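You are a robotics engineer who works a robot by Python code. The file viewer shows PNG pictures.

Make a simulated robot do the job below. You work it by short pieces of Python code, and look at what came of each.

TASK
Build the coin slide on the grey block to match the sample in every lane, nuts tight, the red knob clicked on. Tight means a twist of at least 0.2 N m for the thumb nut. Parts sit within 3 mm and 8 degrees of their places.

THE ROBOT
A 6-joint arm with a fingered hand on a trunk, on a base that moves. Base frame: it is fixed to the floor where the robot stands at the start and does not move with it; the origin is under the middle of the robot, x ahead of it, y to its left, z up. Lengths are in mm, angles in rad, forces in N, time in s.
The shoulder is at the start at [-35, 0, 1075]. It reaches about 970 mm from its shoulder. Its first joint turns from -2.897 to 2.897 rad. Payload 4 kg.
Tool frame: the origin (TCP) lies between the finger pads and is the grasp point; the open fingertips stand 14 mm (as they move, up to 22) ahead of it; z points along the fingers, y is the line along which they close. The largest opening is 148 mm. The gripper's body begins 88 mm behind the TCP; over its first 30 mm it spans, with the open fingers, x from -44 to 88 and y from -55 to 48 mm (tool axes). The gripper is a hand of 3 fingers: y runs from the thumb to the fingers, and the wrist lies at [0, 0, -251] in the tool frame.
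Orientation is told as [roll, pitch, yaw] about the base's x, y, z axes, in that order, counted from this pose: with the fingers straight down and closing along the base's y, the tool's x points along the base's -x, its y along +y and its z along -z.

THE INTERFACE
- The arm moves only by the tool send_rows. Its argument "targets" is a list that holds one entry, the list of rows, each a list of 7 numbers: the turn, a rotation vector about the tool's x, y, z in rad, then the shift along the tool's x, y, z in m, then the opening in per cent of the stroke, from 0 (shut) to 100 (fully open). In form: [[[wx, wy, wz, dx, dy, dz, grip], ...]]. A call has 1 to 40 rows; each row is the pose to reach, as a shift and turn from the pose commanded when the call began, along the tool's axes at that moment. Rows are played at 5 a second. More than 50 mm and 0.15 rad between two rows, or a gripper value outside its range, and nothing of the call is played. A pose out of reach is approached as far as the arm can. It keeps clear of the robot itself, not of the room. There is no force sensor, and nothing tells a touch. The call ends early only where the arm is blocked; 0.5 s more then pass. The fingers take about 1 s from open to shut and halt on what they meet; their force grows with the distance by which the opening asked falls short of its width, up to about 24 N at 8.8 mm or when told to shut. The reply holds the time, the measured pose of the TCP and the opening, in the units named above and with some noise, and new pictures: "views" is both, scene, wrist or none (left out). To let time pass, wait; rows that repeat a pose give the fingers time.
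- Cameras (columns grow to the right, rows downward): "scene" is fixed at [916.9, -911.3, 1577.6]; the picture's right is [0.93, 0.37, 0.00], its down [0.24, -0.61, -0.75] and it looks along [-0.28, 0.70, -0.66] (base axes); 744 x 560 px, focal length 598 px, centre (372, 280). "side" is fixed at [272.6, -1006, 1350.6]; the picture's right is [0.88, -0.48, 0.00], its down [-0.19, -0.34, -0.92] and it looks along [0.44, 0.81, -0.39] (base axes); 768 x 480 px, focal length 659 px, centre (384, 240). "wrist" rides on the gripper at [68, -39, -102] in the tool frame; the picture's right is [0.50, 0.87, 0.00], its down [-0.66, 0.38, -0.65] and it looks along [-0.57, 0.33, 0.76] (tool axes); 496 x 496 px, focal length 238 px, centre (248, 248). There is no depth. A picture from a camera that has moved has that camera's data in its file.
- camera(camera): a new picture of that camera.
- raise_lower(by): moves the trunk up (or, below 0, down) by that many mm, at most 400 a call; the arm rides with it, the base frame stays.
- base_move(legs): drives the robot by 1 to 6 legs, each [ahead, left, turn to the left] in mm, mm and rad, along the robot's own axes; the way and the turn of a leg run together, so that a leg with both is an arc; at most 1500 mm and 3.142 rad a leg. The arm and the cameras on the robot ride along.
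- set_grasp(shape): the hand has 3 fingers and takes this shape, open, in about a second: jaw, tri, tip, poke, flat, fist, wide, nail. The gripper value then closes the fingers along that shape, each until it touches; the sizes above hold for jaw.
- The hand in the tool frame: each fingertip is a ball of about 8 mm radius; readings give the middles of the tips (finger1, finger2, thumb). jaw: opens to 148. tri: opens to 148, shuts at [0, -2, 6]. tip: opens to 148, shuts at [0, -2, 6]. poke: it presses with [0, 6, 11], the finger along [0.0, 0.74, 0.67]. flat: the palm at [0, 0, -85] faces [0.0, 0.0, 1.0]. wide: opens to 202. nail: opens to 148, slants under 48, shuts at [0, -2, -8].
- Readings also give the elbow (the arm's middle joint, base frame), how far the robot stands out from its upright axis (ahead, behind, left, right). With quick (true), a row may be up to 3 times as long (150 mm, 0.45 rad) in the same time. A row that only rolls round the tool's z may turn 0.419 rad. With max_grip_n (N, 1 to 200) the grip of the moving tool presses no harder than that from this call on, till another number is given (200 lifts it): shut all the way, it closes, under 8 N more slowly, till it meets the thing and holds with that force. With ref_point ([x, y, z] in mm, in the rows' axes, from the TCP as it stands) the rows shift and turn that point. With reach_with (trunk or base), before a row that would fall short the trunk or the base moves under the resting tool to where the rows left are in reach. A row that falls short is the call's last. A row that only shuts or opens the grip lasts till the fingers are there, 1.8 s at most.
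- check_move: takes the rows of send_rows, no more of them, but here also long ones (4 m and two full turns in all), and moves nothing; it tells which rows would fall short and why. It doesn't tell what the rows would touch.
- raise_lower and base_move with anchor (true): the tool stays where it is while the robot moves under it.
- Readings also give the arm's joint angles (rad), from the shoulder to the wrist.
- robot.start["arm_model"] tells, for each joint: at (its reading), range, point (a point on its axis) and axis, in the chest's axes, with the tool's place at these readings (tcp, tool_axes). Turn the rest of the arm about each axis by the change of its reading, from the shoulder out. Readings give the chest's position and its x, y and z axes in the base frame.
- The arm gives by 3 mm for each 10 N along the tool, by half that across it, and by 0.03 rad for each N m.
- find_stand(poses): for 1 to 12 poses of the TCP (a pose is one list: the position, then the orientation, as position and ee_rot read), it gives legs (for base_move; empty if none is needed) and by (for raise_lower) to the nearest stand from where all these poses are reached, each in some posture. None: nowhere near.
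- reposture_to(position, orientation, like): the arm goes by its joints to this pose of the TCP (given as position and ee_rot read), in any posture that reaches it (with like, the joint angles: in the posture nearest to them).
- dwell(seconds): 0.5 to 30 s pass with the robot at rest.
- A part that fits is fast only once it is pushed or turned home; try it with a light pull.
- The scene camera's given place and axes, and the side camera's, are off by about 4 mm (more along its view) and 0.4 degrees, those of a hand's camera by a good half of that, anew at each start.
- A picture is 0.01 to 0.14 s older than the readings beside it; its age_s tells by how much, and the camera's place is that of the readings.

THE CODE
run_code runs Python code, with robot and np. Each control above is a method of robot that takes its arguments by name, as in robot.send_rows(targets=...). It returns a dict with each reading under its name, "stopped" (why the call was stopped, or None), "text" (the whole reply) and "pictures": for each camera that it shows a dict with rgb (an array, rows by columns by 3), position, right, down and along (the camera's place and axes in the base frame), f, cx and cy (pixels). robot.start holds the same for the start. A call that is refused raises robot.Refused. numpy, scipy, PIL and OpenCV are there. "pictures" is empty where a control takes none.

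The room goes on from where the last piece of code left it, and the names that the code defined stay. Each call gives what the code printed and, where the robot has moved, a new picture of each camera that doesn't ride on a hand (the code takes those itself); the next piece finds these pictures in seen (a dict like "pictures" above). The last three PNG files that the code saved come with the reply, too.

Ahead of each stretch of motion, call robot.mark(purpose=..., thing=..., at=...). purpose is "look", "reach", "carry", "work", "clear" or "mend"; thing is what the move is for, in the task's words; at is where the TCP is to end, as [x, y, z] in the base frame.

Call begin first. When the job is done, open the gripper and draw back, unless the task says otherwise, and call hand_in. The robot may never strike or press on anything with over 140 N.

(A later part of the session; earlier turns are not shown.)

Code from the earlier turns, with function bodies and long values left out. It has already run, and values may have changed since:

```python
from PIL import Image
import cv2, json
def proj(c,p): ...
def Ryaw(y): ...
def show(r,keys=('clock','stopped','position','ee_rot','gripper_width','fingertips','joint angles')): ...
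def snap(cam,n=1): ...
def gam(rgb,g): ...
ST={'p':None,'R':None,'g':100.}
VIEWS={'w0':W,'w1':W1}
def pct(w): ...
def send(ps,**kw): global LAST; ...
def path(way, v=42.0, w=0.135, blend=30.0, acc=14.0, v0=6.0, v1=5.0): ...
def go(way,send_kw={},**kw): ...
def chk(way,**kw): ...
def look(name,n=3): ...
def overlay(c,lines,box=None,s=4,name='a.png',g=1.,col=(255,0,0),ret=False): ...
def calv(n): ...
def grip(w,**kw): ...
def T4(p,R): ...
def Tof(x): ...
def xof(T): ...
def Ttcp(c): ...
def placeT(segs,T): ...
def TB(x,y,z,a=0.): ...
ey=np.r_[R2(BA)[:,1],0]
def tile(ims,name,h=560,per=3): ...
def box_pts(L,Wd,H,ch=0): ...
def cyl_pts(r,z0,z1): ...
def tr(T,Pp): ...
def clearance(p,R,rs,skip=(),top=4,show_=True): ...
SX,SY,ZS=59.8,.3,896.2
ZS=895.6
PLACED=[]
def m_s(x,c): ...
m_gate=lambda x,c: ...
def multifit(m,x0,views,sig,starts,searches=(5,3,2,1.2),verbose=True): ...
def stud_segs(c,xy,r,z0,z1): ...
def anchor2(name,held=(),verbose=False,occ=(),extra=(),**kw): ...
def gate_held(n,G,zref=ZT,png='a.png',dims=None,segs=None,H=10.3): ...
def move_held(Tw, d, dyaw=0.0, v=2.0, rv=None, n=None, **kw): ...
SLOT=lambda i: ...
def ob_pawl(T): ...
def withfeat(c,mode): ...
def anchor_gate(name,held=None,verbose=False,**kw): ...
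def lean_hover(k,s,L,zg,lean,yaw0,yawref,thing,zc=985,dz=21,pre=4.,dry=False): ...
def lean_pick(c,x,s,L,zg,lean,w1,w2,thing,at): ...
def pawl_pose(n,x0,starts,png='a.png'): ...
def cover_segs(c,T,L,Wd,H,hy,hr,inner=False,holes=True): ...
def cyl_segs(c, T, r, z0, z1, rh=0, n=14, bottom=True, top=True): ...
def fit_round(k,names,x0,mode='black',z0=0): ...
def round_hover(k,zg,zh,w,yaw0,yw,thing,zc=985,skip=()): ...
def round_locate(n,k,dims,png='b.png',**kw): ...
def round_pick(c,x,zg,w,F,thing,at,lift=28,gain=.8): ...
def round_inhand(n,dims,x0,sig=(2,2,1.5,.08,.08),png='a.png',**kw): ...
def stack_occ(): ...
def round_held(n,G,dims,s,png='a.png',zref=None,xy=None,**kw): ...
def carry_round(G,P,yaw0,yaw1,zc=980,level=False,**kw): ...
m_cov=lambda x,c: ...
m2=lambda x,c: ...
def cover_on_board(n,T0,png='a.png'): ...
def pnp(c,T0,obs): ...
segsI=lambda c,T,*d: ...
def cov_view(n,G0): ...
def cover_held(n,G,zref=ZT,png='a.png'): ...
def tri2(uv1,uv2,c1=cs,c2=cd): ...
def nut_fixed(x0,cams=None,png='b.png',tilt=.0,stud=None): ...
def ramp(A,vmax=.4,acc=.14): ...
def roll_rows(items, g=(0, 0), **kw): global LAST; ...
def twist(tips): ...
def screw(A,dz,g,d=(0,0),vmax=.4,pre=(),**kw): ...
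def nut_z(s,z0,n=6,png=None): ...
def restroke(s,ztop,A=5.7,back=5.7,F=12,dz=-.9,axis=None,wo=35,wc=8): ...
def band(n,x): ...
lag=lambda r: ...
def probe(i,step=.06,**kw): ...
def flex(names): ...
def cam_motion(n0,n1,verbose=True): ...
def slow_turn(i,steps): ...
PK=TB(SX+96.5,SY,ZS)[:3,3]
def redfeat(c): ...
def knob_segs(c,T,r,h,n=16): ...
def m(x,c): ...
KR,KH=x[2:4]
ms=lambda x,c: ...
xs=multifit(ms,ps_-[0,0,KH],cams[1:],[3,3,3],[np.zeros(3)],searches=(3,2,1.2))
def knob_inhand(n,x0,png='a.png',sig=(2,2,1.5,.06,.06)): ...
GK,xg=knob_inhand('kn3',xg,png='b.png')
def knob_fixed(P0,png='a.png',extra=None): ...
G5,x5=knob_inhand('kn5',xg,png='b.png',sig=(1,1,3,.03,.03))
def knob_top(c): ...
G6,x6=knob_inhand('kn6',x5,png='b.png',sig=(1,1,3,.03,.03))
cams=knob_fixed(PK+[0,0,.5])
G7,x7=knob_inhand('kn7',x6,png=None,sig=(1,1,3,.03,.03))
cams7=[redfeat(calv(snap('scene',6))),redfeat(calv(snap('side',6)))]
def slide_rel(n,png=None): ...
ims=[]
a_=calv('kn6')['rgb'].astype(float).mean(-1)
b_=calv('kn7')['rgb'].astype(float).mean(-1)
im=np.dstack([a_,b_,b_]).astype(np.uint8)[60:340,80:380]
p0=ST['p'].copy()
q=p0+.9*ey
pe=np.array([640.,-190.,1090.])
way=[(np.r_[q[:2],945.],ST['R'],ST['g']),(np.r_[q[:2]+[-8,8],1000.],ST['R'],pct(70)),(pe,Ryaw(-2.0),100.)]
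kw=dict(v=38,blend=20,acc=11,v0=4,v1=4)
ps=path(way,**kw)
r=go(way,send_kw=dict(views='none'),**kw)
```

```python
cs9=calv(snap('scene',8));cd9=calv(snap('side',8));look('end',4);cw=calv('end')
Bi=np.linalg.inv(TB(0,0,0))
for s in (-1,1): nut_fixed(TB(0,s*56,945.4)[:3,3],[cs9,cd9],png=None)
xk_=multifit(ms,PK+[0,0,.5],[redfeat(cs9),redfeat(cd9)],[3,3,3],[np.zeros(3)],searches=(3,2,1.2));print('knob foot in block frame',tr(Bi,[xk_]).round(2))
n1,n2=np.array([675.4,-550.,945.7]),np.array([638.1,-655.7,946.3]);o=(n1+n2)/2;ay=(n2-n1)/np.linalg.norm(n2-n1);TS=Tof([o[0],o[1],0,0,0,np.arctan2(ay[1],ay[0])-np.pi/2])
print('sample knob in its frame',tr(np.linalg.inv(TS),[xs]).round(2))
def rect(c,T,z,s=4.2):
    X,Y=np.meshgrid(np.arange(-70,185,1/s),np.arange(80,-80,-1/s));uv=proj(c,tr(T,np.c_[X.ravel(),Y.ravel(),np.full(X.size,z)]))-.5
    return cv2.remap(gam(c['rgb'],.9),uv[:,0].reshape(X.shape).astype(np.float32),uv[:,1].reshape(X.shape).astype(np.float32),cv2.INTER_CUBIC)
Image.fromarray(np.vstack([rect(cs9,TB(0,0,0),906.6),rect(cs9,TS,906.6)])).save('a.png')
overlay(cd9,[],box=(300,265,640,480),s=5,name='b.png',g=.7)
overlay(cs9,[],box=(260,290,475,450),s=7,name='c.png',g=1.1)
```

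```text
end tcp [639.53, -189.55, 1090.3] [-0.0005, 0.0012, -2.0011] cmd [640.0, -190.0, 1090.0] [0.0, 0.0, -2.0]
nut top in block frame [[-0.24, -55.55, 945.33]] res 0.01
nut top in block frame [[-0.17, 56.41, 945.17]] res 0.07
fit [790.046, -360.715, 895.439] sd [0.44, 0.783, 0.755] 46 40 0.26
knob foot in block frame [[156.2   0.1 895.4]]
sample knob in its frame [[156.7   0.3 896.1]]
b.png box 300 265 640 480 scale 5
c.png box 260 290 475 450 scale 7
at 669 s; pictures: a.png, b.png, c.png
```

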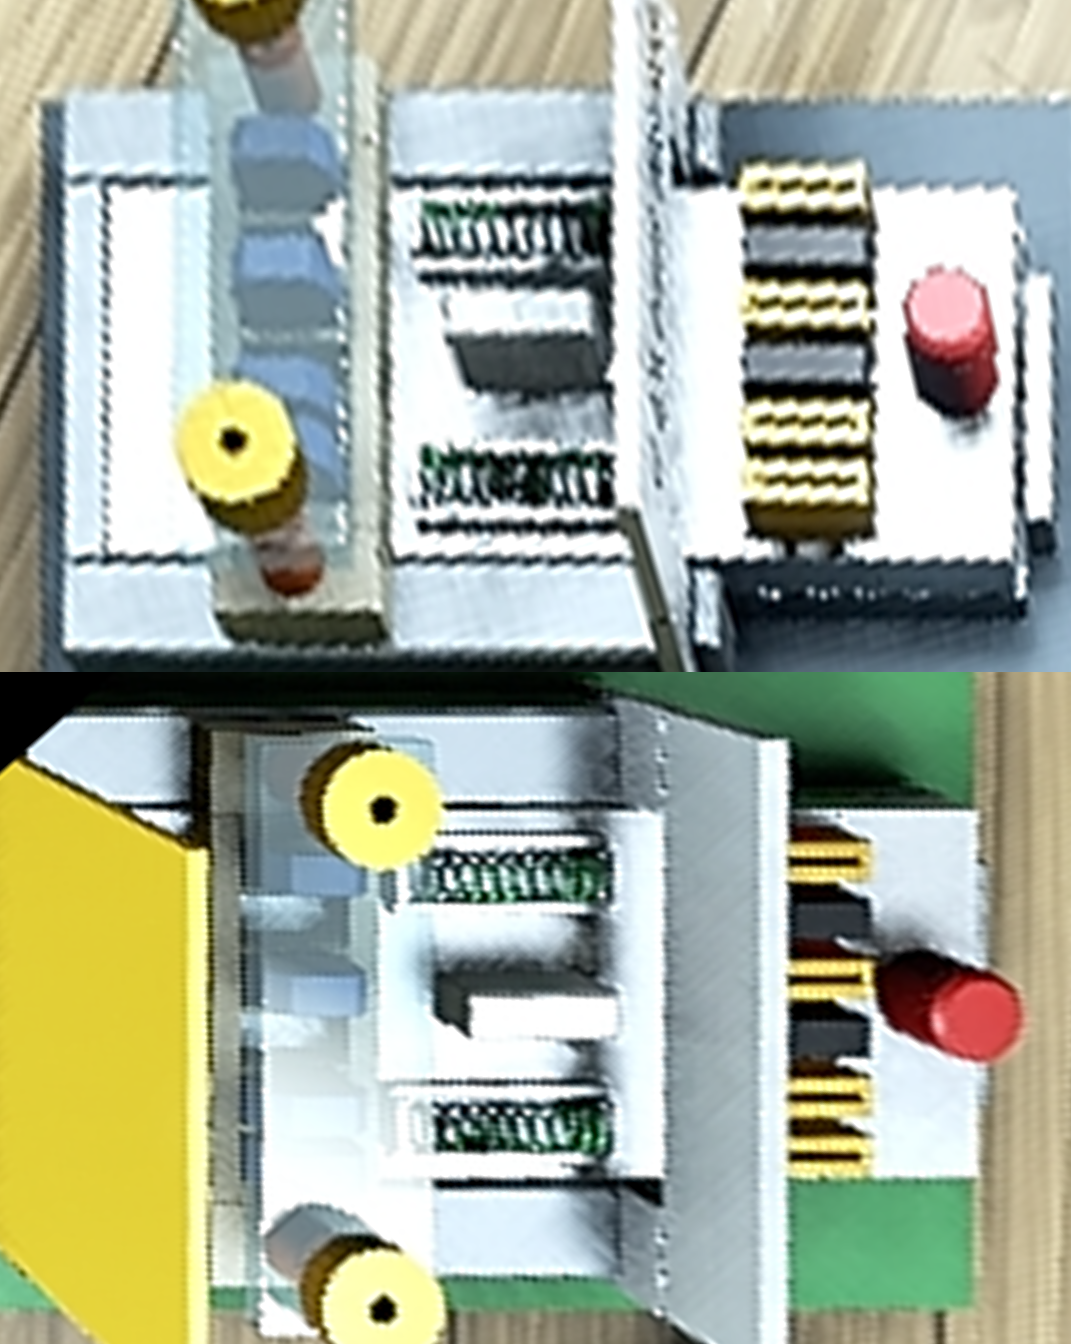

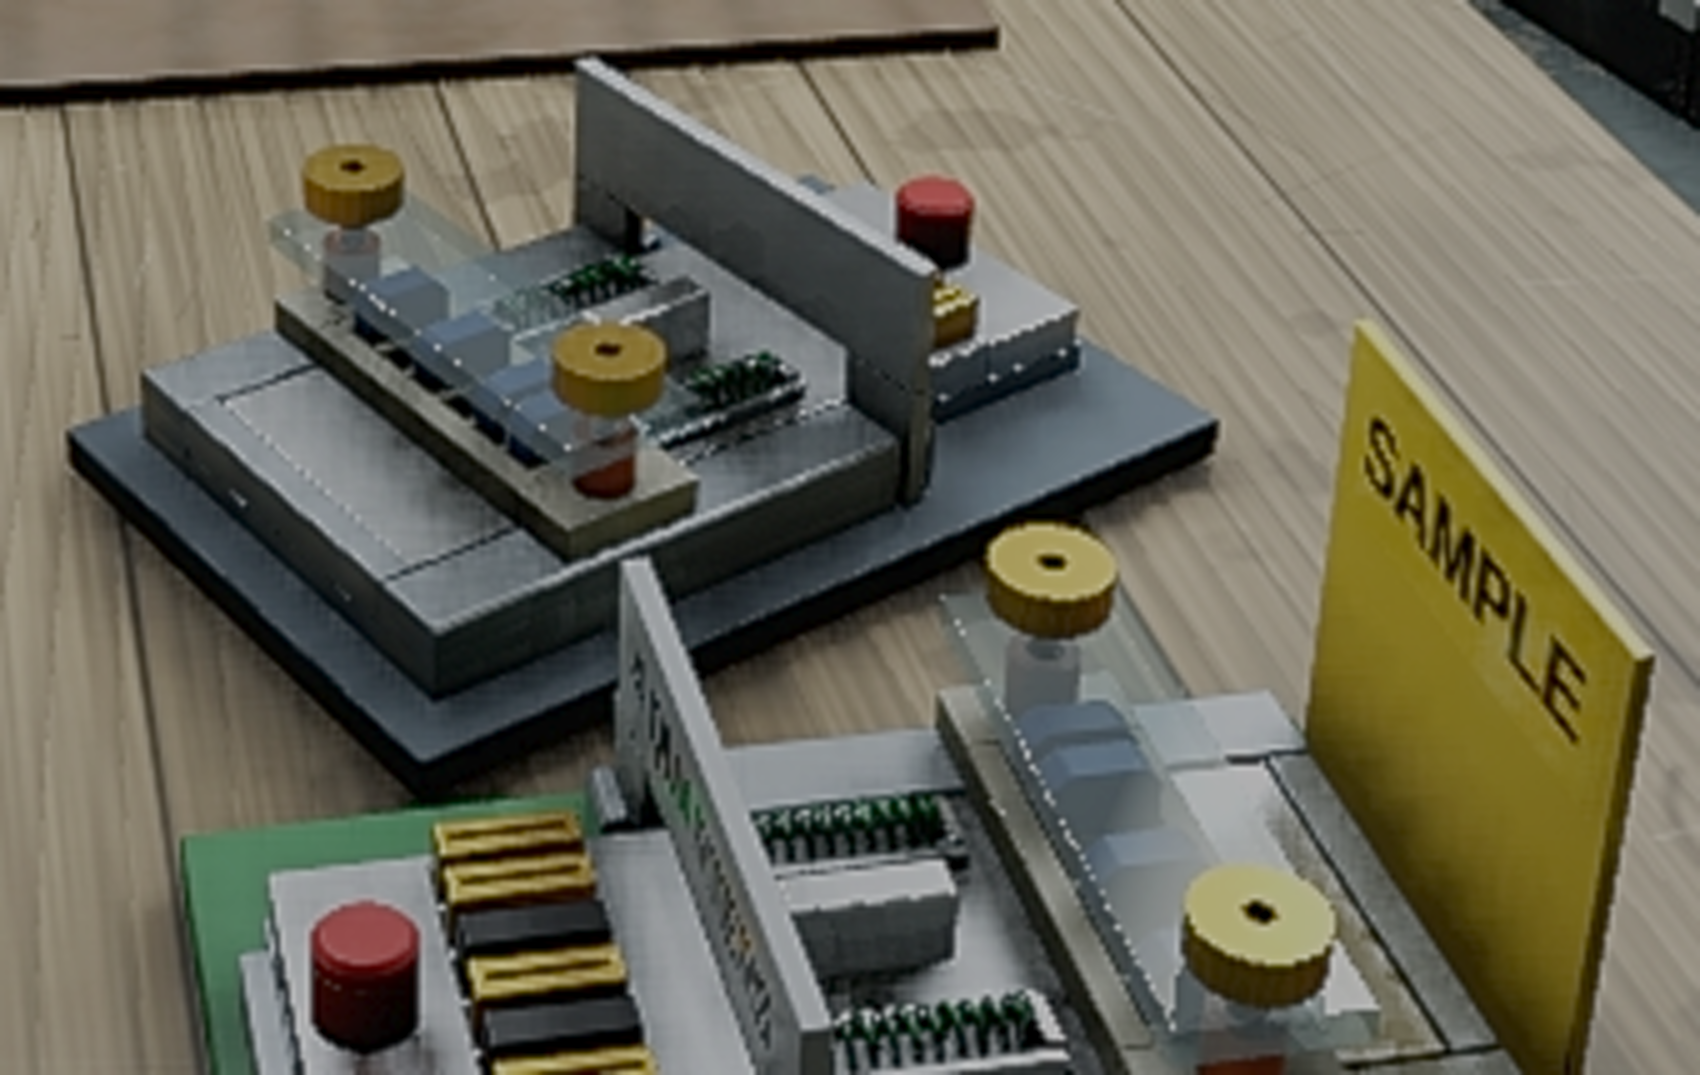

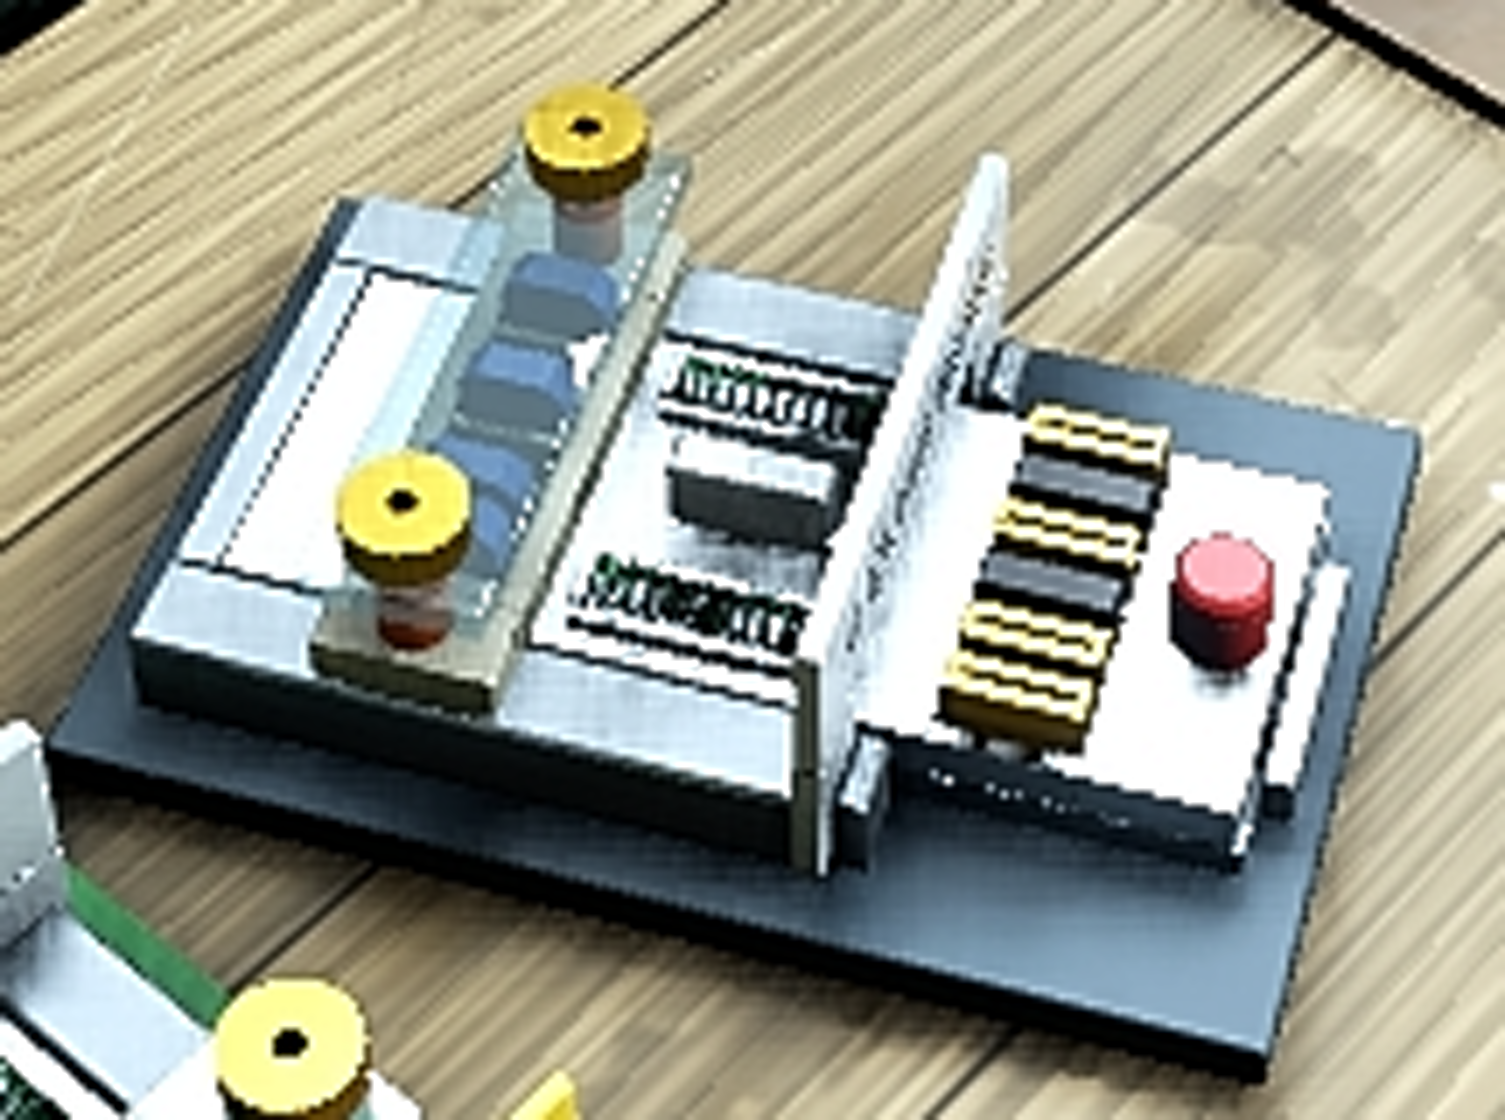

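Request:
hand_in()

```text
Handed in.
```

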